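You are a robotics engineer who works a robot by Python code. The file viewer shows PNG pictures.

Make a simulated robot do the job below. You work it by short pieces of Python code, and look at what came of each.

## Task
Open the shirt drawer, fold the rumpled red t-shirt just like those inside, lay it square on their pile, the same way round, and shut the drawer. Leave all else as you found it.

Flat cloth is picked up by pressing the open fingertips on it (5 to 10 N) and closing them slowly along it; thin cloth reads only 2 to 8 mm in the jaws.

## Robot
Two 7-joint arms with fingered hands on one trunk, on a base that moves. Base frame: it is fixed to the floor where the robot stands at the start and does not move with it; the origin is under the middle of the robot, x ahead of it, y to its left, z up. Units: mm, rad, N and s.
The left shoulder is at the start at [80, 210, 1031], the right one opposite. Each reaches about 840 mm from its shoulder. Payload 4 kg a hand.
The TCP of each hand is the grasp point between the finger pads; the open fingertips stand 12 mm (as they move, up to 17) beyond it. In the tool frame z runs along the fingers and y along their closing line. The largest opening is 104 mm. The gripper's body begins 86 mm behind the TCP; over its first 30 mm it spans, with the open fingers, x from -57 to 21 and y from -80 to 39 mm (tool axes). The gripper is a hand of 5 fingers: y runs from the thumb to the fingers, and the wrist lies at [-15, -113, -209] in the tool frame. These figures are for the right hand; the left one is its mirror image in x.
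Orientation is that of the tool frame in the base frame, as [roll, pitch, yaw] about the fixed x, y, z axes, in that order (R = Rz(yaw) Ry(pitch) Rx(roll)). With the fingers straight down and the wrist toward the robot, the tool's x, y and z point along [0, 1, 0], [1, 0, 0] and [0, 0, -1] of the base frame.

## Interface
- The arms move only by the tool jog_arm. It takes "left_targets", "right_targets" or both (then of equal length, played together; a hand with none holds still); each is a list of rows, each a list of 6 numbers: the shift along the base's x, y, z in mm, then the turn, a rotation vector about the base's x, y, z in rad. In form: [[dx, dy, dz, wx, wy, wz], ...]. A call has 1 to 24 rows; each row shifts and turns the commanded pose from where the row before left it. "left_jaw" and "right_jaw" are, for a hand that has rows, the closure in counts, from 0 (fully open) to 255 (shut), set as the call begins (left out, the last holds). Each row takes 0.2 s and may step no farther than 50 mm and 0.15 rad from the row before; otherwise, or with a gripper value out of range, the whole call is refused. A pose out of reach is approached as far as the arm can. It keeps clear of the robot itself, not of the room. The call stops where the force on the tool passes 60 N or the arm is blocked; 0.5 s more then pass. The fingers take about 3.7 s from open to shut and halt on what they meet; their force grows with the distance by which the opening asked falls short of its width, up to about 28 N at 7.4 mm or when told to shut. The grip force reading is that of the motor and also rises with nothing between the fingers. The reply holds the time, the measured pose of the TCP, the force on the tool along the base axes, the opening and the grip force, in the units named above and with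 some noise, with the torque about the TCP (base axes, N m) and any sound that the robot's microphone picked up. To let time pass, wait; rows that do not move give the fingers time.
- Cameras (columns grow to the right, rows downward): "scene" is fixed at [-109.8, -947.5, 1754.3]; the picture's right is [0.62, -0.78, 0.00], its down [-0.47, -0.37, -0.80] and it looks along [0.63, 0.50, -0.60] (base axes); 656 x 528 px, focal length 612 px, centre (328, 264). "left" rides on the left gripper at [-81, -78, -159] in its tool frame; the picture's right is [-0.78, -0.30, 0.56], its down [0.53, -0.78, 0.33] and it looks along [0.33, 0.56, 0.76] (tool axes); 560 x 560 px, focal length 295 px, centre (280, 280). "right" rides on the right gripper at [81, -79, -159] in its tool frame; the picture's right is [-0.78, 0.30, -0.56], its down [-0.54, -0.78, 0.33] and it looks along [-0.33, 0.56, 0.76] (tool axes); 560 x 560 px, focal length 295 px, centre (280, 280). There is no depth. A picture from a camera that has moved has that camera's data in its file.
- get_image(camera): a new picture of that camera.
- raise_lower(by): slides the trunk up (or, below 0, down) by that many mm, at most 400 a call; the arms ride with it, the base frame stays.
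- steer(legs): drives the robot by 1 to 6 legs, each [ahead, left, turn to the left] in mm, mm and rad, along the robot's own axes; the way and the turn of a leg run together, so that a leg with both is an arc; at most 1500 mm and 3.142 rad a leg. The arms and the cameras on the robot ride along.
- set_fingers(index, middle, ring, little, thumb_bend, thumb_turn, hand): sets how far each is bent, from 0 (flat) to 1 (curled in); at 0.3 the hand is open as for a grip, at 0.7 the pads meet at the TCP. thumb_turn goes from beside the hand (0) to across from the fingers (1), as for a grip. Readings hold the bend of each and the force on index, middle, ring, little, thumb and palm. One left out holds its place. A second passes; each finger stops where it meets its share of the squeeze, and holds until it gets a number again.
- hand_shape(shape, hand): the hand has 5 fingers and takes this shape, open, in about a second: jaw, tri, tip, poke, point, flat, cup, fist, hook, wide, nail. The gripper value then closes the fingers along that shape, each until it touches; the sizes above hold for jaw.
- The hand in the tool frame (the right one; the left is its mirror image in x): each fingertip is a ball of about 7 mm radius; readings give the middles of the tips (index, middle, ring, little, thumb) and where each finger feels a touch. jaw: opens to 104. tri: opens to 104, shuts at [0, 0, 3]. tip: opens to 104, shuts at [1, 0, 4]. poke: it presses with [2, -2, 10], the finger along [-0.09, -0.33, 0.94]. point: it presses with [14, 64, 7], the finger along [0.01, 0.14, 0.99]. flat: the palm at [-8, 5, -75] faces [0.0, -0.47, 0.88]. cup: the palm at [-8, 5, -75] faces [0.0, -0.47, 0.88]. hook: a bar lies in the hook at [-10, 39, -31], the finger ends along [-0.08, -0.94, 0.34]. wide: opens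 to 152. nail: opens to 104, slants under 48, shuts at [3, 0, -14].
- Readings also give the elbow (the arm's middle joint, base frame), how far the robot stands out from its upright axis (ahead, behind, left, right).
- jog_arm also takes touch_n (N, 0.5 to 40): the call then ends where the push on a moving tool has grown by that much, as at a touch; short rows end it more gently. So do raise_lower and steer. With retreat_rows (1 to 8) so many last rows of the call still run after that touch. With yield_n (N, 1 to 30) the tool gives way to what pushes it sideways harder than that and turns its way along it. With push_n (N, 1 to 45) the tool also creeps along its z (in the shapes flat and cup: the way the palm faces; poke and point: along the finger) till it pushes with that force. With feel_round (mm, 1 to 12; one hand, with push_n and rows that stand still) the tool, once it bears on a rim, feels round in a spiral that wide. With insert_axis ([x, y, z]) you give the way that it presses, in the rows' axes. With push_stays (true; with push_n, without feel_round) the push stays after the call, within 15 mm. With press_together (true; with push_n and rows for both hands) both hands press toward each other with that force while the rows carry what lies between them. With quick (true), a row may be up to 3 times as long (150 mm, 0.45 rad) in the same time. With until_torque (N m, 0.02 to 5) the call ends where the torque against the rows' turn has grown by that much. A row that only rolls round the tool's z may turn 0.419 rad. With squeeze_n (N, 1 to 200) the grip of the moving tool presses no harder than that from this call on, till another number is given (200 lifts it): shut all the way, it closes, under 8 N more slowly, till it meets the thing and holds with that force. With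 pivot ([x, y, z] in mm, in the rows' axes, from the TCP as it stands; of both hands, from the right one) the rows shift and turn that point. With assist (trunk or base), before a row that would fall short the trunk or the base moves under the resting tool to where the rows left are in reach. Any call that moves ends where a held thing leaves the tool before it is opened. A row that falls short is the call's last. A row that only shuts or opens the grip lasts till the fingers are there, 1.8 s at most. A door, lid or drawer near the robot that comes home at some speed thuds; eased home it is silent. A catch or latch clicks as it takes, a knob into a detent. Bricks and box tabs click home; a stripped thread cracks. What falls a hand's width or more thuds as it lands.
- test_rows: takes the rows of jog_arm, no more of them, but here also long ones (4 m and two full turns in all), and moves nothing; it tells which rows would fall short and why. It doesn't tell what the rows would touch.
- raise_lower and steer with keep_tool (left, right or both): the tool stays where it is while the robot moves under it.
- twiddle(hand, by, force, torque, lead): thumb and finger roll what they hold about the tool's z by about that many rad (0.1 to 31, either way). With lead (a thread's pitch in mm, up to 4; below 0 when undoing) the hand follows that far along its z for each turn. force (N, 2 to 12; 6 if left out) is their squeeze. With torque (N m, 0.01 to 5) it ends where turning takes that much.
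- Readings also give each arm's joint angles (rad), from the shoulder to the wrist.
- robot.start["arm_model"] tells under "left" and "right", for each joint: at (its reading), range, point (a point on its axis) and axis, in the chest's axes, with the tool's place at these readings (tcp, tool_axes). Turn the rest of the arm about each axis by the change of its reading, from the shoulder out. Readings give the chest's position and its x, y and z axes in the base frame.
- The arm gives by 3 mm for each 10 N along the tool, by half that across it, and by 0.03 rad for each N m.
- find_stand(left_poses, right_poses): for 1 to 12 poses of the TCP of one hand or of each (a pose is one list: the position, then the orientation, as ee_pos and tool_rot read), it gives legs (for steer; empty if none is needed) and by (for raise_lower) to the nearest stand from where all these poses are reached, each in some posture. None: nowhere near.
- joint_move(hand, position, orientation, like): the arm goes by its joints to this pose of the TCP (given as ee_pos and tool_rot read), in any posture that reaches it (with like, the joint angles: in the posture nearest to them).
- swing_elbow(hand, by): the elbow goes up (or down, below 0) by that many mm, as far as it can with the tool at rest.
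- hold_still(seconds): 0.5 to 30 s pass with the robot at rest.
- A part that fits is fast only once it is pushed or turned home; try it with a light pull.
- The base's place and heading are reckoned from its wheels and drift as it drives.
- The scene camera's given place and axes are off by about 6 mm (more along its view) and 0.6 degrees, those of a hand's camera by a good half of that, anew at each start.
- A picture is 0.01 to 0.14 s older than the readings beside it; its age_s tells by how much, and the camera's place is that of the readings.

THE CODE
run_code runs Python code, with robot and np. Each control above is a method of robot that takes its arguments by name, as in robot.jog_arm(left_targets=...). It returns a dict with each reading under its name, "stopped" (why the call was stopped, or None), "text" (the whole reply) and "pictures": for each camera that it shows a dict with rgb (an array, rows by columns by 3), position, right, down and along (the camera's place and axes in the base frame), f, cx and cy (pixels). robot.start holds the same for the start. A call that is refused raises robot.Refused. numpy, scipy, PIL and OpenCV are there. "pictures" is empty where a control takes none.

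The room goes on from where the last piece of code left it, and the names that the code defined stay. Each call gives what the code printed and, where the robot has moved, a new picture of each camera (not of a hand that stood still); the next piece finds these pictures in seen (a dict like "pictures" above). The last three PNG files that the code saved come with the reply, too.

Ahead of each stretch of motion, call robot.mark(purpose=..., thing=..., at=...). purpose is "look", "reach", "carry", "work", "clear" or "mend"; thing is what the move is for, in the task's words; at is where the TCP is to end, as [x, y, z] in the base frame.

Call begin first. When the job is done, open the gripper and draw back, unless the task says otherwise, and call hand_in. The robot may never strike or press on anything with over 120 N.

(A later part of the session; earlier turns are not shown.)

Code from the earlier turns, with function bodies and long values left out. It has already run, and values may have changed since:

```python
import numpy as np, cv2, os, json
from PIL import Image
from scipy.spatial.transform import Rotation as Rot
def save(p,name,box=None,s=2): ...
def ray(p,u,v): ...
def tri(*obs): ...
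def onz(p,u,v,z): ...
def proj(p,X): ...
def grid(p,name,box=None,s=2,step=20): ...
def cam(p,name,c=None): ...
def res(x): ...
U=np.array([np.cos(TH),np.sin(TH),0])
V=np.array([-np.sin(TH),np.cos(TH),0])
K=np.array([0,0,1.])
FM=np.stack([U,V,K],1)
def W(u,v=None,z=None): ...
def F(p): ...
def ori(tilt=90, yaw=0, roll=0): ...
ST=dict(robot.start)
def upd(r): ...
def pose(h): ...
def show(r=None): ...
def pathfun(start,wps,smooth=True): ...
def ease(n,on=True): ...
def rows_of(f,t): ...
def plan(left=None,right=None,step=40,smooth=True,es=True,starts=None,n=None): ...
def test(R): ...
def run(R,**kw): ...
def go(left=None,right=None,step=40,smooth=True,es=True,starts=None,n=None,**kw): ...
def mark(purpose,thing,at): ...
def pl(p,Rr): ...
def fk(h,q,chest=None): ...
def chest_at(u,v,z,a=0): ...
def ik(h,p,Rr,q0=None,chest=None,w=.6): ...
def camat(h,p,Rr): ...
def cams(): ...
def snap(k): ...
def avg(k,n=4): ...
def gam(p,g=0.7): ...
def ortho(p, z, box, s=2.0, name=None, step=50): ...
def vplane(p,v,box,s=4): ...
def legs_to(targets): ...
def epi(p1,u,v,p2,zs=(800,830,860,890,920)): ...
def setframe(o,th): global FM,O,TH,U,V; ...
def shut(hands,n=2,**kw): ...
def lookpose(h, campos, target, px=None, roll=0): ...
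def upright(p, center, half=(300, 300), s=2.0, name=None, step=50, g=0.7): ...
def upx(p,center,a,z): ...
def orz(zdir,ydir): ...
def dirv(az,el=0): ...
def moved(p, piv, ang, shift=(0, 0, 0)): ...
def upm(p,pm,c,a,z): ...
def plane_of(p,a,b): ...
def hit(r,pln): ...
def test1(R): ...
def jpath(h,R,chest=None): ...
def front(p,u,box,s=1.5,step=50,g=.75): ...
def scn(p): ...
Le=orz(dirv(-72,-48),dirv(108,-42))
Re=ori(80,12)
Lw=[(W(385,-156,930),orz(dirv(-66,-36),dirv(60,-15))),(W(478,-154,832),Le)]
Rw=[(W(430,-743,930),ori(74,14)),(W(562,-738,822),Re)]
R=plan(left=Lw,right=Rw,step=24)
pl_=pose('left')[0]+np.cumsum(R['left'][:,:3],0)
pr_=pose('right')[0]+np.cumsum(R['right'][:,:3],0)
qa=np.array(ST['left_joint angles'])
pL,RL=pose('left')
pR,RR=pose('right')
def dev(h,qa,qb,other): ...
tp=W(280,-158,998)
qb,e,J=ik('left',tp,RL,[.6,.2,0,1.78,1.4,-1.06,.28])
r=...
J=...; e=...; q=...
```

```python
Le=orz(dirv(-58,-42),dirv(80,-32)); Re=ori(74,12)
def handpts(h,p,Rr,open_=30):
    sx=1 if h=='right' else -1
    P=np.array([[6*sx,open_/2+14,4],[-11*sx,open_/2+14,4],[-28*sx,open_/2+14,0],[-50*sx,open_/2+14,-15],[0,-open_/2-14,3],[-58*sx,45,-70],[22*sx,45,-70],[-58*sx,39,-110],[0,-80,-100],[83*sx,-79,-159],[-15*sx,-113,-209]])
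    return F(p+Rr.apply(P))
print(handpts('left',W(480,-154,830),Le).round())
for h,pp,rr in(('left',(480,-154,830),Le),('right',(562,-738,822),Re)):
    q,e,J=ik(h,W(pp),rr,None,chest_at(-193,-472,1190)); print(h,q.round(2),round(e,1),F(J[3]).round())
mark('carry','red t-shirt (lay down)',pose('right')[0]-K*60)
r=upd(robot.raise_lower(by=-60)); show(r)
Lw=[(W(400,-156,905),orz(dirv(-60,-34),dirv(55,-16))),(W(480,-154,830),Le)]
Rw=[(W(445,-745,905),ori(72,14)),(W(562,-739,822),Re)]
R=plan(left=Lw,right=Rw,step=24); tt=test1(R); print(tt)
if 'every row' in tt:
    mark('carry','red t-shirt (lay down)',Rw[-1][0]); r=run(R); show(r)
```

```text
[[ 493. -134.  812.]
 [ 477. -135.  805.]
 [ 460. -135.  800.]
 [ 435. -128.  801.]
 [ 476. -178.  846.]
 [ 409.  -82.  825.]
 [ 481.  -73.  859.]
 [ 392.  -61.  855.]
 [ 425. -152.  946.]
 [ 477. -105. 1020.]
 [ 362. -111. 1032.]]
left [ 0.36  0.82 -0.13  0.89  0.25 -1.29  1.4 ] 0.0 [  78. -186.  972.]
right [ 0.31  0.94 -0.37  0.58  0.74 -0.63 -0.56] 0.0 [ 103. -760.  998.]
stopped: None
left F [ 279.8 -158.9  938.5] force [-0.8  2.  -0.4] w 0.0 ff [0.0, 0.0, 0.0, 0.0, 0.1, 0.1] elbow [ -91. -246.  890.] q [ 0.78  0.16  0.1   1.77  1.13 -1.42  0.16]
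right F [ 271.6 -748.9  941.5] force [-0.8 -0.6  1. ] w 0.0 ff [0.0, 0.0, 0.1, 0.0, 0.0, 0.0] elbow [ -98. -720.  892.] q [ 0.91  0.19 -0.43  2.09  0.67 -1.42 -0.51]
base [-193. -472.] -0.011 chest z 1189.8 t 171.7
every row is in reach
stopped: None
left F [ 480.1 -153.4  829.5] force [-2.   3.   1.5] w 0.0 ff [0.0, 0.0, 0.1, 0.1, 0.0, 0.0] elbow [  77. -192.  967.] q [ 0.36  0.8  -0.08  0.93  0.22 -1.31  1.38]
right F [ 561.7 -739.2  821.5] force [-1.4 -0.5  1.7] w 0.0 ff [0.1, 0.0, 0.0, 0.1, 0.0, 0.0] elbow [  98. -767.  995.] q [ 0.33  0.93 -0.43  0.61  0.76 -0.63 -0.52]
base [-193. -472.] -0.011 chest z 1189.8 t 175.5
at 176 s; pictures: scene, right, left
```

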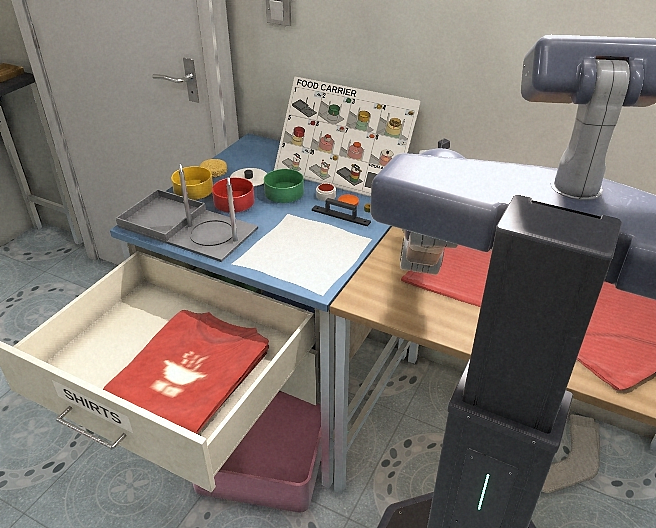

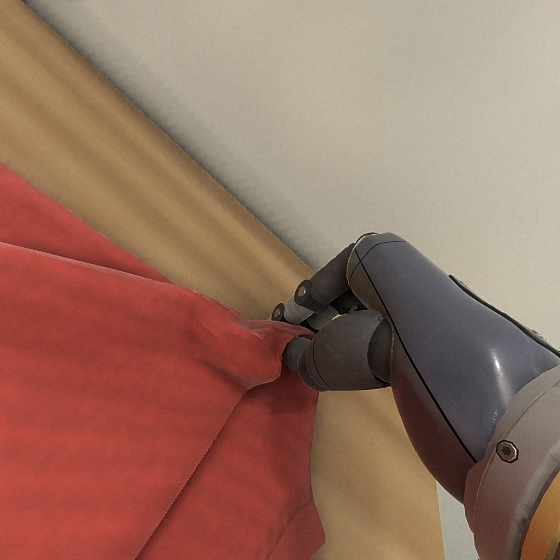

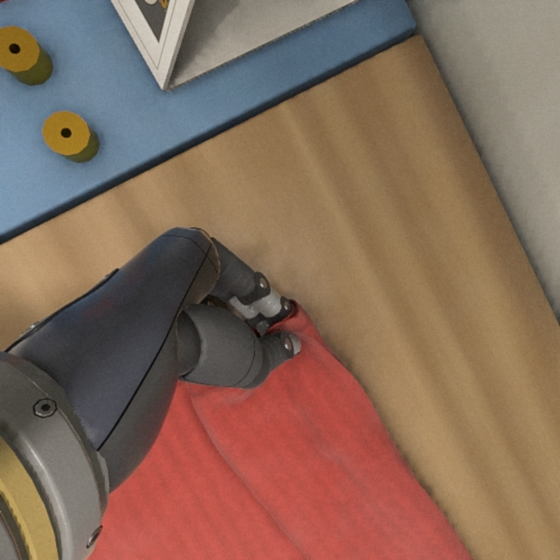

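```python
L28=avg('left',3); R28=avg('right',3); S28=scn(avg('scene',3))
Image.fromarray(np.vstack([ortho(gam(p,.8),803,(200,700,-930,-30),1.3,None,50) for p in(L28,R28)])).save('a.png')
ortho(S28,801,(-60,450,-900,0),1.4,'b.png',50)
print(F(onz(L28,417,35,798)).round(),F(onz(L28,2,243,798)).round())
```

```text
[693. -12. 798.] [352. -10. 798.]
at 176 s; pictures: a.png, b.png
```

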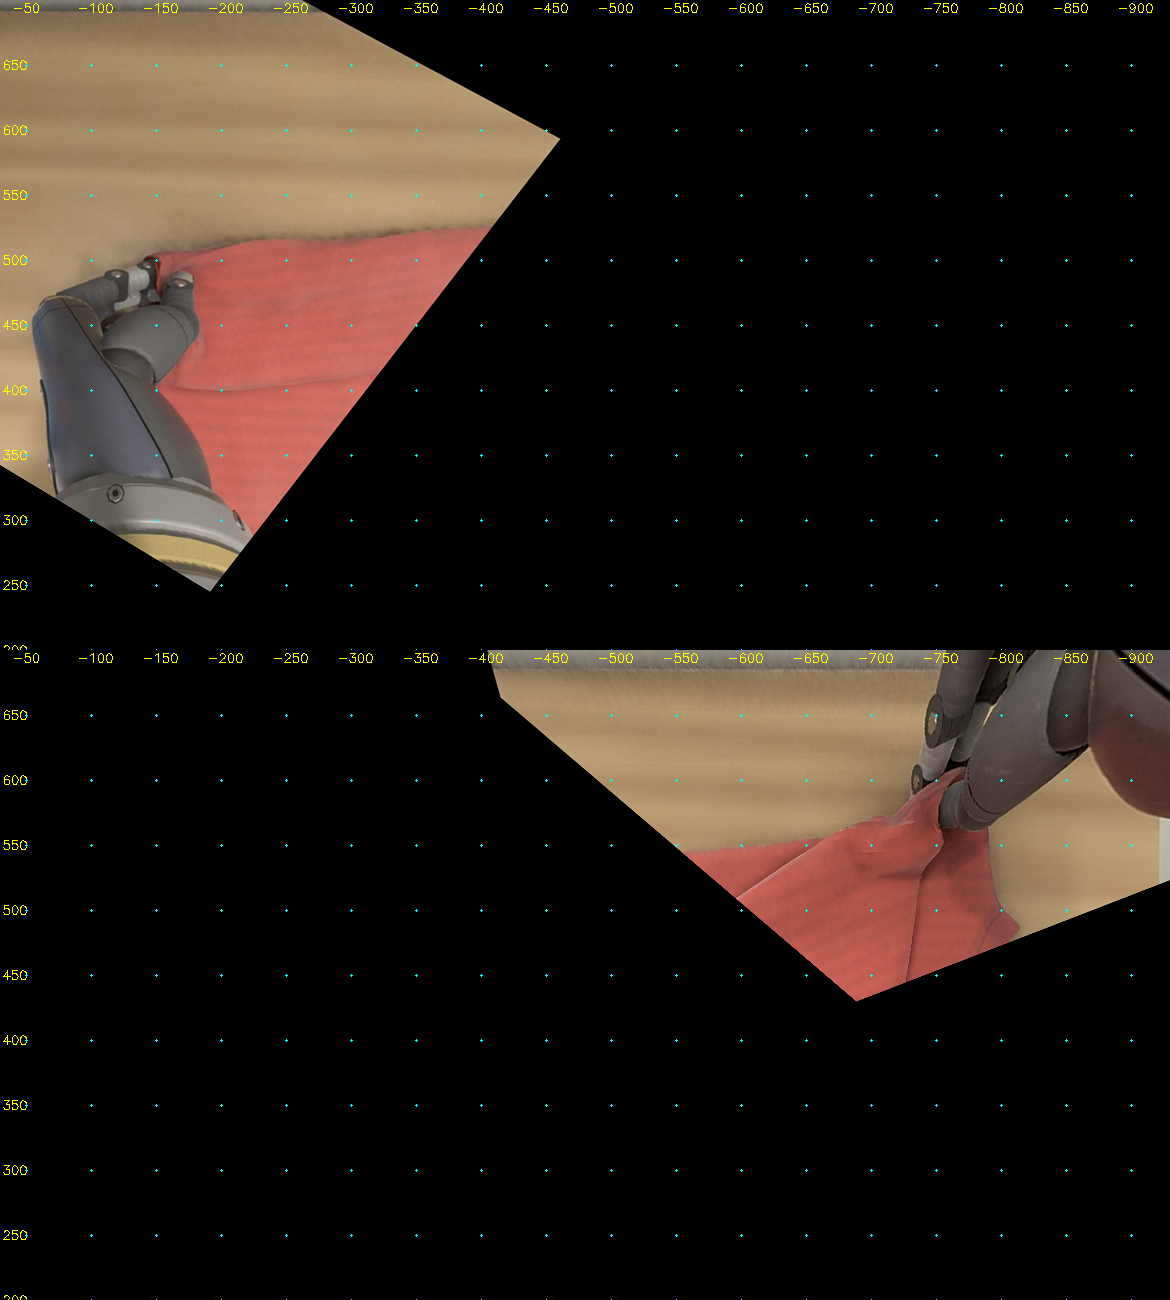

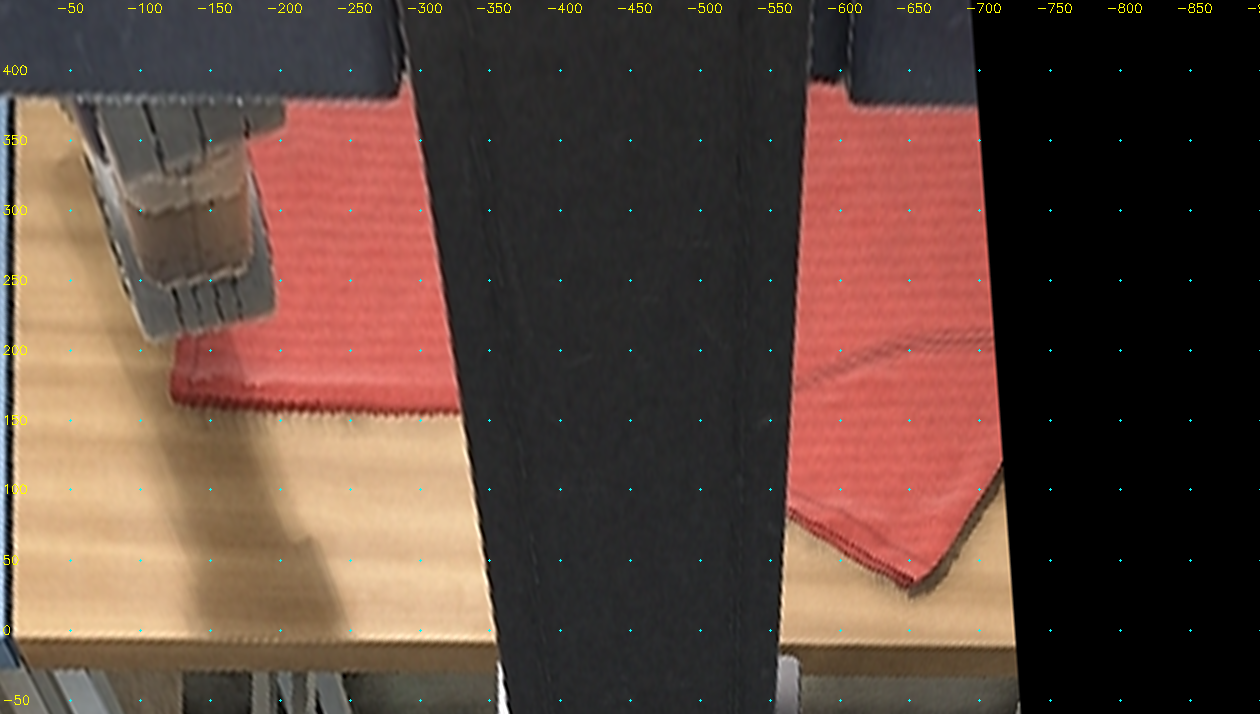

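```python
Rw=[(W(545,-741,828),ori(68,10)),(W(520,-743,818),ori(62,8))]
mark('work','red t-shirt (far shoulder fold)',Rw[-1][0])
r=go(right=Rw,step=14); show(r)
pL,RL=pose('left'); pR,RR=pose('right')
mark('clear','red t-shirt',pR+V*-45+K*60)
r=upd(robot.jog_arm(left_targets=[[0,0,0,0,0,0]],right_targets=[[0]*6],left_jaw=190,right_jaw=180)); show(r)
Lw=[(pL+V*38+K*10-U*5,RL),(pL+V*60+K*70-U*25,RL)]
Rw=[(pR+V*-32+K*8,RR),(pR+V*-50+K*75-U*10,RR)]
r=go(left=Lw,right=Rw,step=20); show(r)
```

```text
stopped: None
left F [ 480.1 -153.4  829.7] force [-2.4  3.3  1.3] w 0.0 ff [0.1, 0.0, 0.0, 0.0, 0.1, 0.0] elbow [  78. -192.  967.] q [ 0.36  0.8  -0.08  0.93  0.23 -1.31  1.38]
right F [ 520.4 -742.9  818.7] force [ 0.1 -0.3  1.4] w 0.0 ff [0.0, 0.0, 0.0, 0.0, 0.1, 0.1] elbow [  24. -764.  936.] q [ 0.46  0.62 -0.46  0.99  0.72 -0.48 -0.52]
base [-193. -472.] -0.011 chest z 1189.6 t 177.1
stopped: None
left F [ 480.2 -154.1  833.3] force [-2.  -0.6  7.8] w 27.7 ff [0.1, 0.0, 0.0, 0.0, 0.0, 0.1] elbow [  79. -192.  969.] q [ 0.36  0.81 -0.08  0.92  0.22 -1.32  1.38]
right F [ 521.3 -743.8  823.2] force [ 1.4 -1.5  6.9] w 33.1 ff [0.0, 0.0, 0.0, 0.0, 0.0, 0.1] elbow [  26. -764.  937.] q [ 0.46  0.63 -0.46  0.99  0.72 -0.48 -0.52]
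base [-193. -472.] -0.011 chest z 1189.8 t 178.5
stopped: None
left F [455.  -92.5 895.6] force [-0.3  1.8  1.2] w 27.7 ff [0.1, 0.0, 0.0, 0.0, 0.0, 0.1] elbow [  82. -165.  982.] q [ 0.48  0.88 -0.04  1.03  0.25 -1.51  1.27]
right F [ 509.4 -791.8  888.5] force [-0.3 -0.9 -0.4] w 30.0 ff [0.0, 0.1, 0.0, 0.0, 0.1, 0.0] elbow [  26. -787.  945.] q [ 0.57  0.68 -0.44  1.14  0.73 -0.71 -0.5 ]
base [-193. -472.] -0.011 chest z 1189.6 t 181.3
at 181 s; pictures: scene, right, left
```

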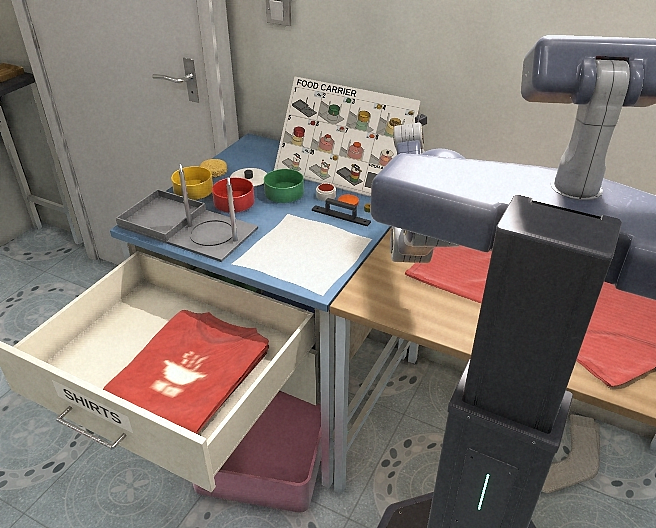

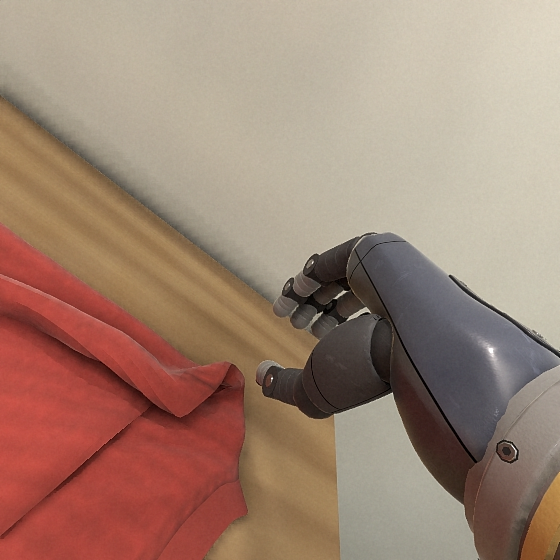

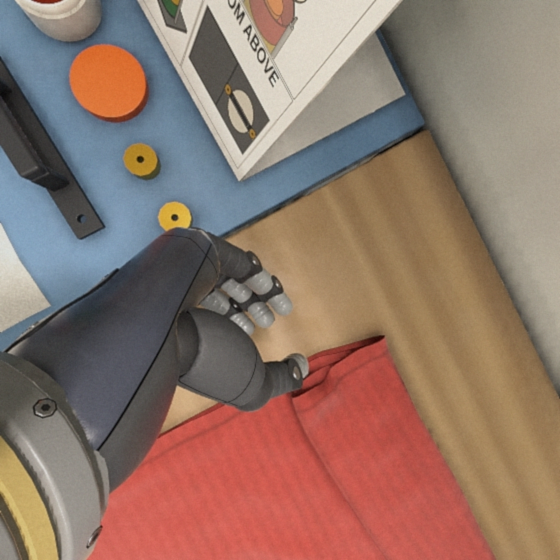

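```python
MR=np.zeros((560,560),np.uint8); cv2.fillPoly(MR,[np.array([(355,232),(400,228),(450,270),(560,340),(560,560),(468,560),(460,505),(395,440),(385,402),(300,438),(250,458),(232,448),(232,420),(295,375),(325,335),(305,330),(272,312),(275,280),(300,250)])],1)
ML=MR[:,::-1].copy(); ML=cv2.dilate(np.roll(ML,2,1),np.ones((7,7),np.uint8)); MR=cv2.dilate(MR,np.ones((5,5),np.uint8)); MASK={'left':ML,'right':MR}
def cover(h,p,Rr,box=(20,580,-830,-110),z=800):
    uu,vv=np.meshgrid(np.arange(box[1],box[0]-1,-40),np.arange(box[3],box[2]-1,-30),indexing='ij')
    X=W(np.stack([uu,vv,uu*0+z],-1).astype(float)); c=camat(h,p,Rr); m=proj(c,X)
    ok=(m>3).all(-1)&(m<556).all(-1)&(((X-c['position'])@c['along'])>0); mi=np.clip(m,0,559).astype(int)
    return ok&(MASK[h][mi[...,1],mi[...,0]]==0)
def showcov(Lp,Rp,**k):
    a=cover('left',*Lp,**k); b=cover('right',*Rp,**k)
    print('\n'.join(''.join('.LRB'[int(x)+2*int(y)] for x,y in zip(r1,r2)) for r1,r2 in zip(a,b)))
ch=chest_at(-330,-472,1290)
for Lp,Rp in [((W(190,-200,1030),ori(95,-25)),(W(170,-740,1030),ori(95,25))),((W(170,-200,1030),ori(100,-10,-12)),(W(150,-740,1030),ori(100,10,12))),((W(170,-200,1030),ori(100,-10,12)),(W(150,-740,1030),ori(100,10,-12)))]:
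    showcov(Lp,Rp)
    for h,P in(('left',Lp),('right',Rp)):
        q,e,J=ik(h,*P,[0,.5,0,1.5,0,-1,0],ch); print(q.round(2),round(e,1),F(J[3]).round(),F(camat(h,*P)['position']).round())
```

```text
....BBBBBBBBBBBBBBBBBR...
....BBBBBBBBBBBBBBBBR....
....BBBBBBBBBBBBBBBBR....
....BBBBBBBBBBBBBBBBR....
....BBBBBBBBBBBBBBBBR....
....LBBBBBBBBBBBBBBBR....
L..LLBBBBBBBBBBBBBBBR...R
LLLLLBBBBBBBBBBBBBBBRRRRR
LLLLLBBBBBBBBBBBBBBBRRRRR
LLLLLLBBBBBBBBBBBRRRRRRRR
LLLLLLLLLBBBBBBRRRRRRRRRR
LLLLLLLLLLLBRRRRRRRRRRRRR
LLLLLLLLLL....RRRRRRRRRRR
LLLLLLLL........RRRRRRRRR
LLLLL..............RRRRRR
[ 0.29  0.65  0.03  1.63  0.37 -1.83 -0.58] 0.0 [ -94. -216. 1039.] [  95. -248. 1194.]
[ 0.29  0.6   0.03  1.71  0.37 -1.87 -0.57] 0.0 [-106. -725. 1031.] [  76. -690. 1195.]
LLLLLBBBBBBBBBBBBBBBRRRRR
LLLLBBBBBBBBBBBBBBBBBRRRR
.LLLBBBBBBBBBBBBBBBBBBRR.
..LBBBBBBBBBBBBBBBBBBBR..
..RBBBBBBBBBBBBBBBBBBBL..
..RRBBBBBBBBBBBBBBBBBLL..
...RBBBBBBBBBBBBBBBBB....
....BBBBBBBBBBBBBBBBR....
L..LLLBBBBBBBBBBBBBRRR...
.LLLLLLBBBBBBBBBBRRRRRRRR
.LLLLLLLLBBBBBBBRRRRRRRR.
..LLLLLLLLBBBBRRRRRRRRRR.
..LLLLLLLLLLBRRRRRRRRRR..
LLLLLLLLLLL..RRRRRRRRRRRR
LLLLLLLLLL....RRRRRRRRRRR
[ 0.28  0.65  0.12  1.62  0.36 -1.93 -0.32] 0.0 [ -91. -219. 1040.] [ 112. -237. 1213.]
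[ 0.28  0.61  0.12  1.7   0.37 -1.97 -0.31] 0.0 [-103. -722. 1032.] [  93. -702. 1214.]
LLLLLLLLLLLLRRRRRRRRRRRRR
LLLLLLLLLLLLBRRRRRRRRRRRR
LLLLLLLLLLLLBRRRRRRRRRRRR
LLLLLLLLLLLLBRRRRRRRRRRRR
LLLLLLLLLLLBBBRRRRRRRRRRR
.LLLLLLLLLLBBBRRRRRRRRRRR
.LLLLLLLLLLBBBRRRRRRRRRRR
LLLLLLLLLLBBBBRRRRRRRRRRR
LLLLLLLLLLLBBRRRRRRRRRRRR
LLLLLLLLLLLLRRRRRRRRRRRRR
LLLLLLLLLLL...RRRRRRRRRRR
LLLLLLLLL......RRRRRRRRRR
LLLLLLLL........RRRRRRRRR
LLLLLLL...........RRRRRRR
LLLLL..............RRRRRR
[ 0.16  0.57 -0.04  1.78 -0.03 -1.84 -0.36] 0.0 [-107. -239. 1028.] [ 100. -306. 1178.]
[ 0.15  0.53 -0.03  1.86 -0.03 -1.88 -0.36] 0.0 [-119. -703. 1021.] [  80. -632. 1178.]
at 181 s; pictures: none, as the robot has not moved
```

```python
Lp=(W(307,-200,930),ori(97,-12,-8)); Rp=(W(290,-735,930),ori(97,12,8))
R=plan(left=[Lp],right=[Rp],step=36); tt=test1(R); print(tt)
if 'every row' in tt:
    mark('reach','red t-shirt sleeve and hem',Rp[0]); r=run(R,left_jaw=110,right_jaw=110); show(r)
    mark('reach','red t-shirt sleeve and hem',Rp[0]+K*100); r=upd(robot.raise_lower(by=100))
    L29a=avg('left',3); R29a=avg('right',3)
    mark('reach','red t-shirt sleeve and hem',Rp[0]+K*100-U*135); r=upd(robot.steer(legs=legs_to([(-328,-472,-0.011)]))); show(r)
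    L29=avg('left',4); R29=avg('right',4)
def mosaic(ps,z=802,box=(-30,720,-950,20),s=1.4,name='a.png',step=50,g=.85):
    u0,u1,v0,v1=box
    uu=u1-(np.arange(int((u1-u0)*s))+.5)/s; vv=v1-(np.arange(int((v1-v0)*s))+.5)/s
    X=W(np.stack(np.broadcast_arrays(uu[:,None],vv[None,:],z),-1).astype(float)); out=np.zeros(X.shape,np.uint8); best=np.full(X.shape[:2],1e9)
    for p in ps:
        m=proj(p,X).astype(np.float32); im=cv2.remap(gam(p,g)['rgb'],m[...,0],m[...,1],cv2.INTER_CUBIC)
        ok=(m>2).all(-1)&(m[...,0]<p['rgb'].shape[1]-3)&(m[...,1]<p['rgb'].shape[0]-3)&(((X-p['position'])@p['along'])>20)
        if p['name'] in MASK: mi=np.clip(m,0,559).astype(int); ok&=MASK[p['name']][mi[...,1],mi[...,0]]==0
        d=np.linalg.norm(X-p['position'],axis=-1); sel=ok&(d<best); out[sel]=im[sel]; best[sel]=d[sel]
    if step:
        for u in range(int(np.ceil(u0/step))*step,int(u1),step):
            y=int((u1-u)*s); cv2.putText(out,str(u),(2,y+4),0,.42,(255,255,0),1)
            for v in range(int(np.ceil(v0/step))*step,int(v1),step): cv2.circle(out,(int((v1-v)*s),y),1,(0,255,255),-1)
        for v in range(int(np.ceil(v0/step))*step,int(v1),step): cv2.putText(out,str(v),(int((v1-v)*s)-16,12),0,.42,(255,255,0),1)
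    if name: Image.fromarray(out).save(name)
    return out
mosaic([L29,R29]);
```

```text
every row is in reach
stopped: None
left F [ 307.1 -200.3  931.1] force [ 0.1  1.7 -2.1] w 56.9 ff [0.0, 0.1, 0.1, 0.0, 0.0, 0.0] elbow [  16. -160.  939.] q [ 0.65  0.64 -0.38  1.7   0.59 -1.81 -0.17]
right F [ 289.5 -734.4  929. ] force [-0.5 -1.5  0.5] w 58.5 ff [0.0, 0.0, 0.1, 0.1, 0.0, 0.1] elbow [  -2. -796.  935.] q [ 0.71  0.62 -0.5   1.77  0.63 -1.8  -0.09]
base [-193. -472.] -0.011 chest z 1190.1 t 185.1
stopped: None
left F [ 173.8 -199.1 1030.9] force [ 1.   0.5 -2.1] w 56.9 ff [0.0, 0.1, 0.0, 0.0, 0.0, 0.1] elbow [-118. -155. 1040.] q [ 0.67  0.65 -0.41  1.7   0.6  -1.8  -0.16]
right F [ 156.3 -734.  1029.3] force [-1.1 -1.8  0.3] w 58.5 ff [0.0, 0.0, 0.0, 0.0, 0.0, 0.1] elbow [-136. -798. 1036.] q [ 0.72  0.62 -0.52  1.77  0.64 -1.79 -0.09]
base [-326. -473.] -0.007 chest z 1290.0 t 188.7
at 189 s; pictures: scene, right, left, a.png
```

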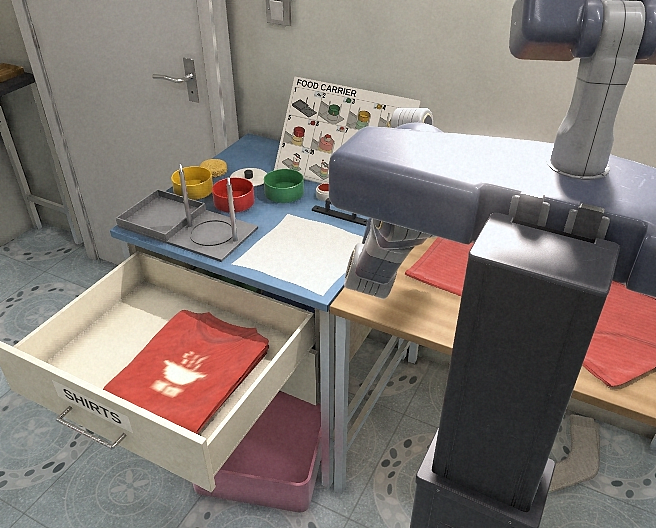

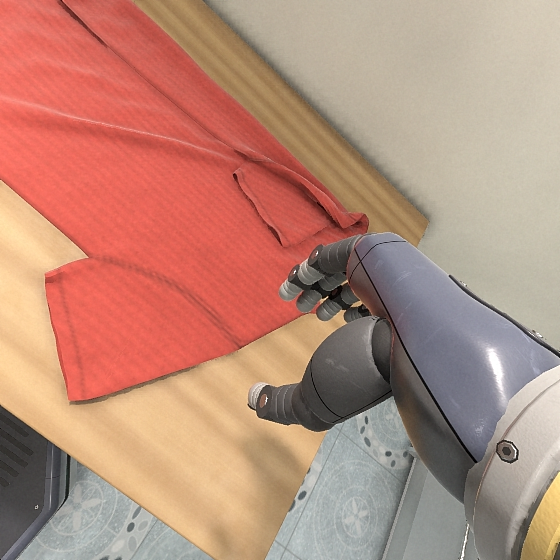

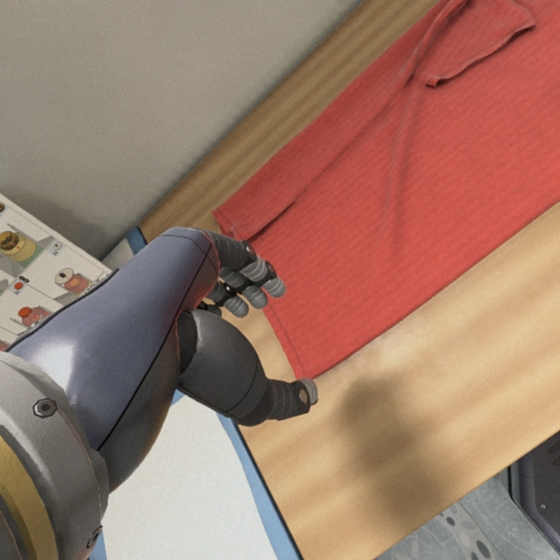

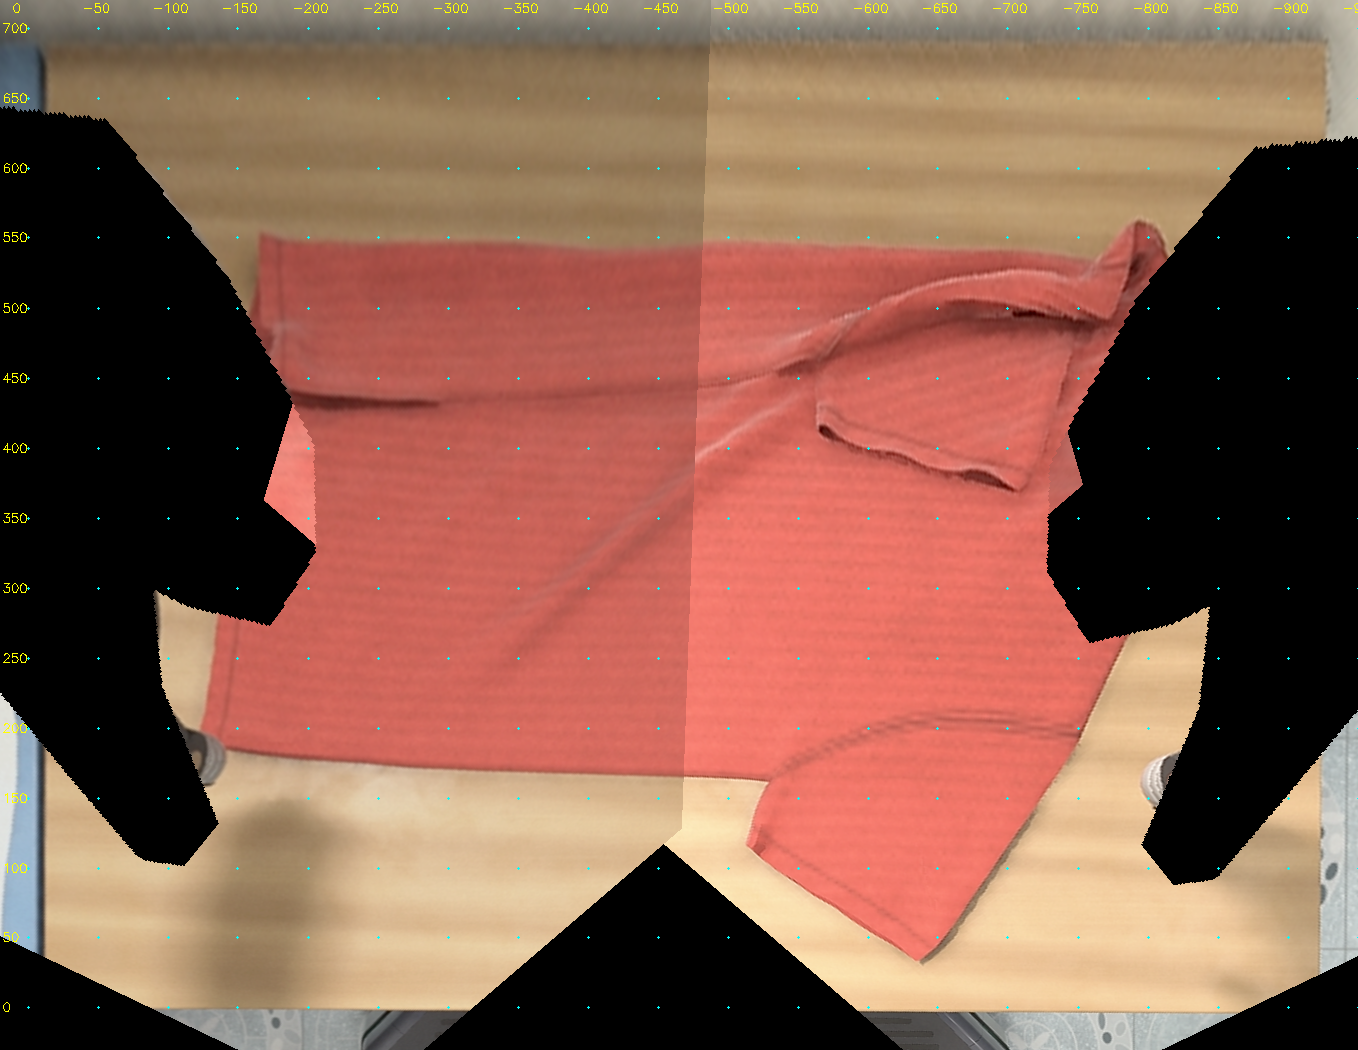

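```python
mosaic([L29a,R29a],name='a.png',box=(150,650,-900,-50),s=1.6)
ims=[ortho(gam(p,.9),805,(330,600,-860,-480),2.6,None,50) for p in(R29a,L29a)]
Image.fromarray(np.vstack(ims)).save('b.png')
save(R29a,'c.png',s=2)
```

```text
at 189 s; pictures: a.png, b.png, c.png
```

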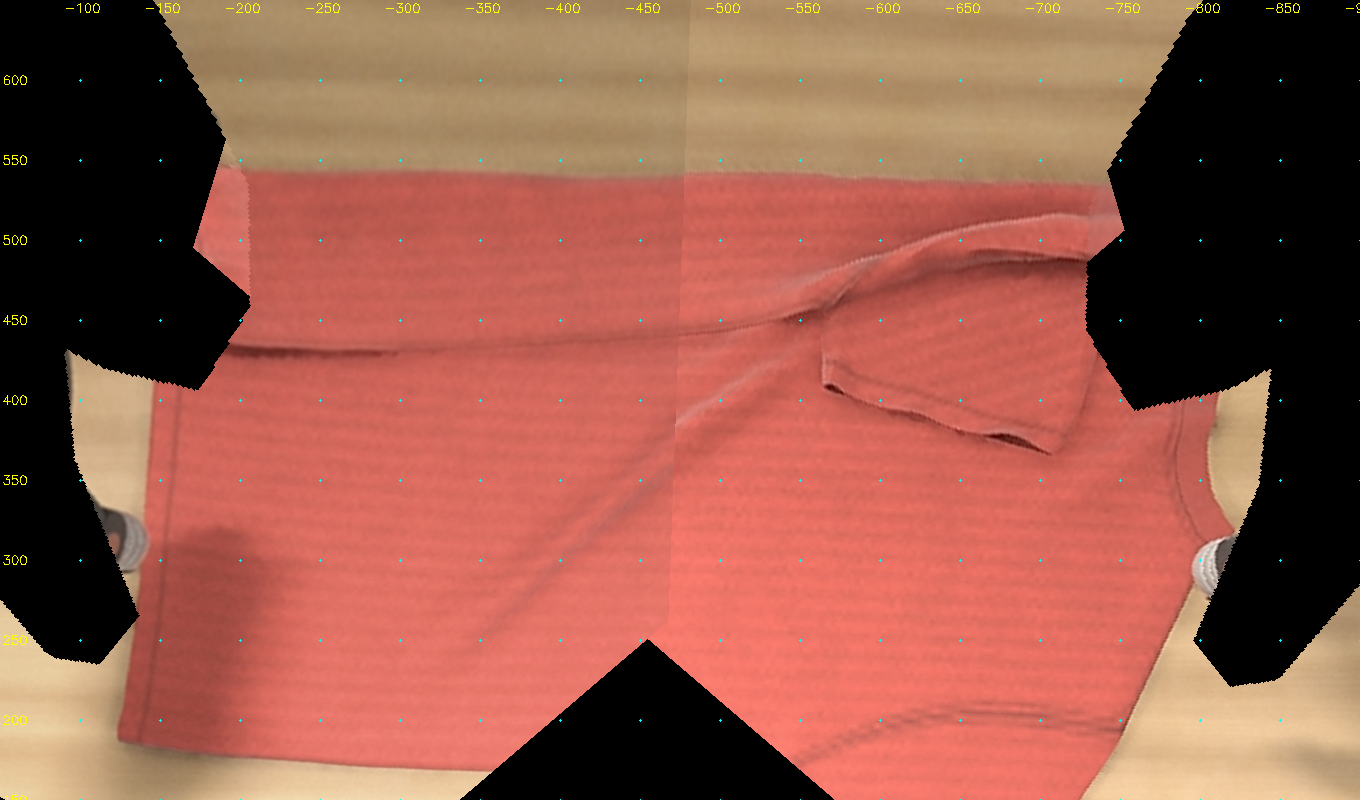

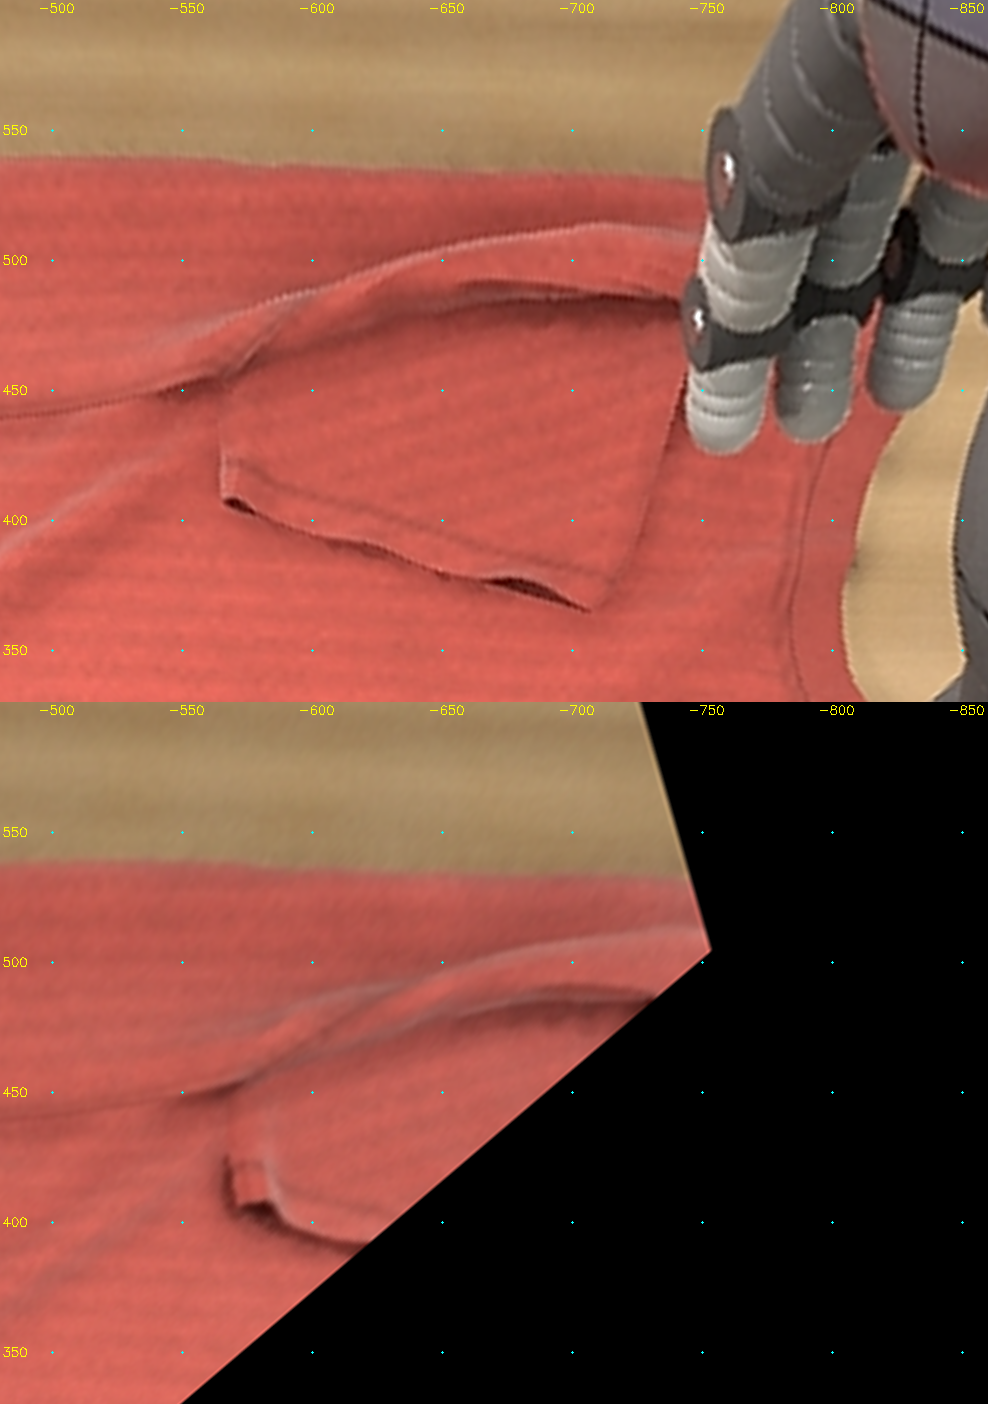

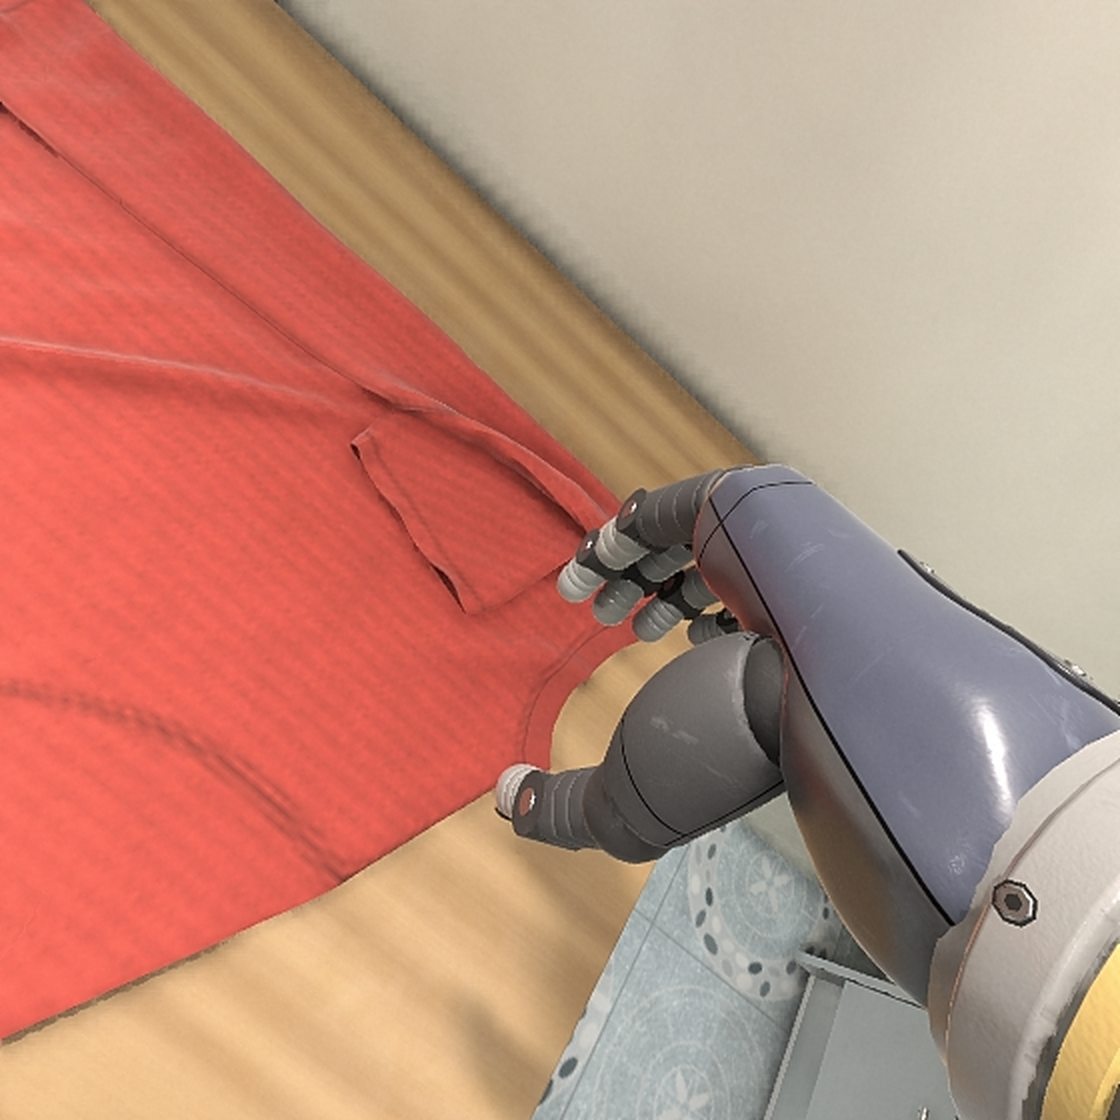

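```python
def oril(yaw,tilt=90,lean=0,lean_az=0):
    # fingers down (tilt), closing line along yaw; then the whole hand leant so the fingers point toward lean_az by lean
    ax=FM@np.array([np.sin(np.radians(lean_az)),-np.cos(np.radians(lean_az)),0])
    return Rot.from_rotvec(ax*np.radians(lean))*ori(tilt,yaw)
Rc=oril(62,90,10,-28); print((Rc.apply([0,0,1])@FM).round(2),(Rc.apply([0,1,0])@FM).round(2))
ch=chest_at(-326,-473,1170,-.007)
for h,pp,rr in(('right',(392,-682,815),Rc),('right',(392,-682,870),Rc),('right',(55,-622,810),ori(90,0)),('right',(55,-622,810),ori(90,50)),('left',(205,-147,810),ori(90,0)),('right',(470,-622,825),ori(55,10)),('left',(360,-147,825),ori(60,0))):
    q,e,J=ik(h,W(pp),rr,[0,.5,0,1.5,0,-1,0],ch); print(h,pp,q.round(2),round(e,1),F(J[3]).round())
```

```text
[ 0.15 -0.08 -0.98] [0.47 0.88 0.  ]
right (392, -682, 815) [ 0.13  1.24  0.24  0.17  0.4  -1.11 -1.52] 0.0 [  26. -716. 1054.]
right (392, -682, 870) [ 0.12  1.23  0.15  0.36  0.45 -1.27 -1.41] 0.0 [  26. -716. 1053.]
right (55, -622, 810) [-0.1  -0.17 -0.13  2.16 -0.15 -1.36  0.2 ] 0.0 [-318. -693.  878.]
right (55, -622, 810) [ 0.07  0.01  0.06  2.01  0.54 -1.64 -0.87] 0.0 [-265. -681.  870.]
left (205, -147, 810) [ 0.28  0.38  0.13  1.58  0.2  -1.37 -0.39] 0.0 [-154. -241.  885.]
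right (470, -622, 825) [ 0.12  0.88 -0.5   0.56  0.66 -0.14 -0.28] 0.0 [ -32. -721.  966.]
left (360, -147, 825) [ 0.31  0.51  0.02  1.17  0.54 -0.6  -0.6 ] 0.0 [-124. -226.  898.]
at 189 s; pictures: none, as the robot has not moved
```

```python
mark('reach','red t-shirt far sleeve',pose('right')[0]+U*75)
r=upd(robot.steer(legs=legs_to([(-250,-473,-0.007)])))
mark('reach','red t-shirt far sleeve',pose('right')[0]-K*85)
r=upd(robot.raise_lower(by=-85)); show(r)
Rc=oril(66,90,6,-24)
Rp=(W(386,-682,862),Rc); Lp=(W(205,-150,900),ori(92,-8))
R=plan(left=[Lp],right=[Rp],step=34); tt=test1(R); print(tt)
if 'every row' in tt:
    mark('reach','red t-shirt far sleeve',Rp[0]); r=run(R,right_jaw=160,left_jaw=120); show(r)
    R30=avg('right',4); L30=avg('left',4)
    ortho(gam(R30,.9),806,(300,560,-800,-520),4,'a.png',20)
    ortho(gam(L30,.9),802,(130,400,-330,-60),4,'b.png',20)
```

```text
stopped: None
left F [ 249.6 -200.4  946.6] force [ 0.7  1.1 -3.2] w 56.9 ff [0.1, 0.0, 0.0, 0.1, 0.0, 0.1] elbow [ -43. -155.  955.] q [ 0.67  0.65 -0.41  1.7   0.61 -1.8  -0.16]
right F [ 231.1 -734.3  945.2] force [-0.7 -1.4 -1. ] w 58.5 ff [0.0, 0.0, 0.0, 0.0, 0.0, 0.0] elbow [ -61. -798.  951.] q [ 0.72  0.62 -0.52  1.77  0.64 -1.79 -0.09]
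base [-247. -471.] -0.014 chest z 1205.3 t 192.0
every row is in reach
stopped: None
left F [ 204.7 -149.6  899.3] force [-0.1 -1.8 -0.8] w 54.6 ff [0.0, 0.0, 0.0, 0.0, 0.0, 0.0] elbow [-117. -194.  918.] q [ 0.86  0.36 -0.42  1.9   0.44 -1.66 -0.38]
right F [ 386.7 -682.3  861.5] force [-2.6 -3.   0.4] w 37.4 ff [0.1, 0.0, 0.1, 0.1, 0.1, 0.0] elbow [  37. -789. 1018.] q [ 0.41  0.95 -0.56  0.84  1.02 -1.36 -1.23]
base [-247. -471.] -0.014 chest z 1205.3 t 194.4
at 194 s; pictures: scene, right, left, a.png, b.png
```

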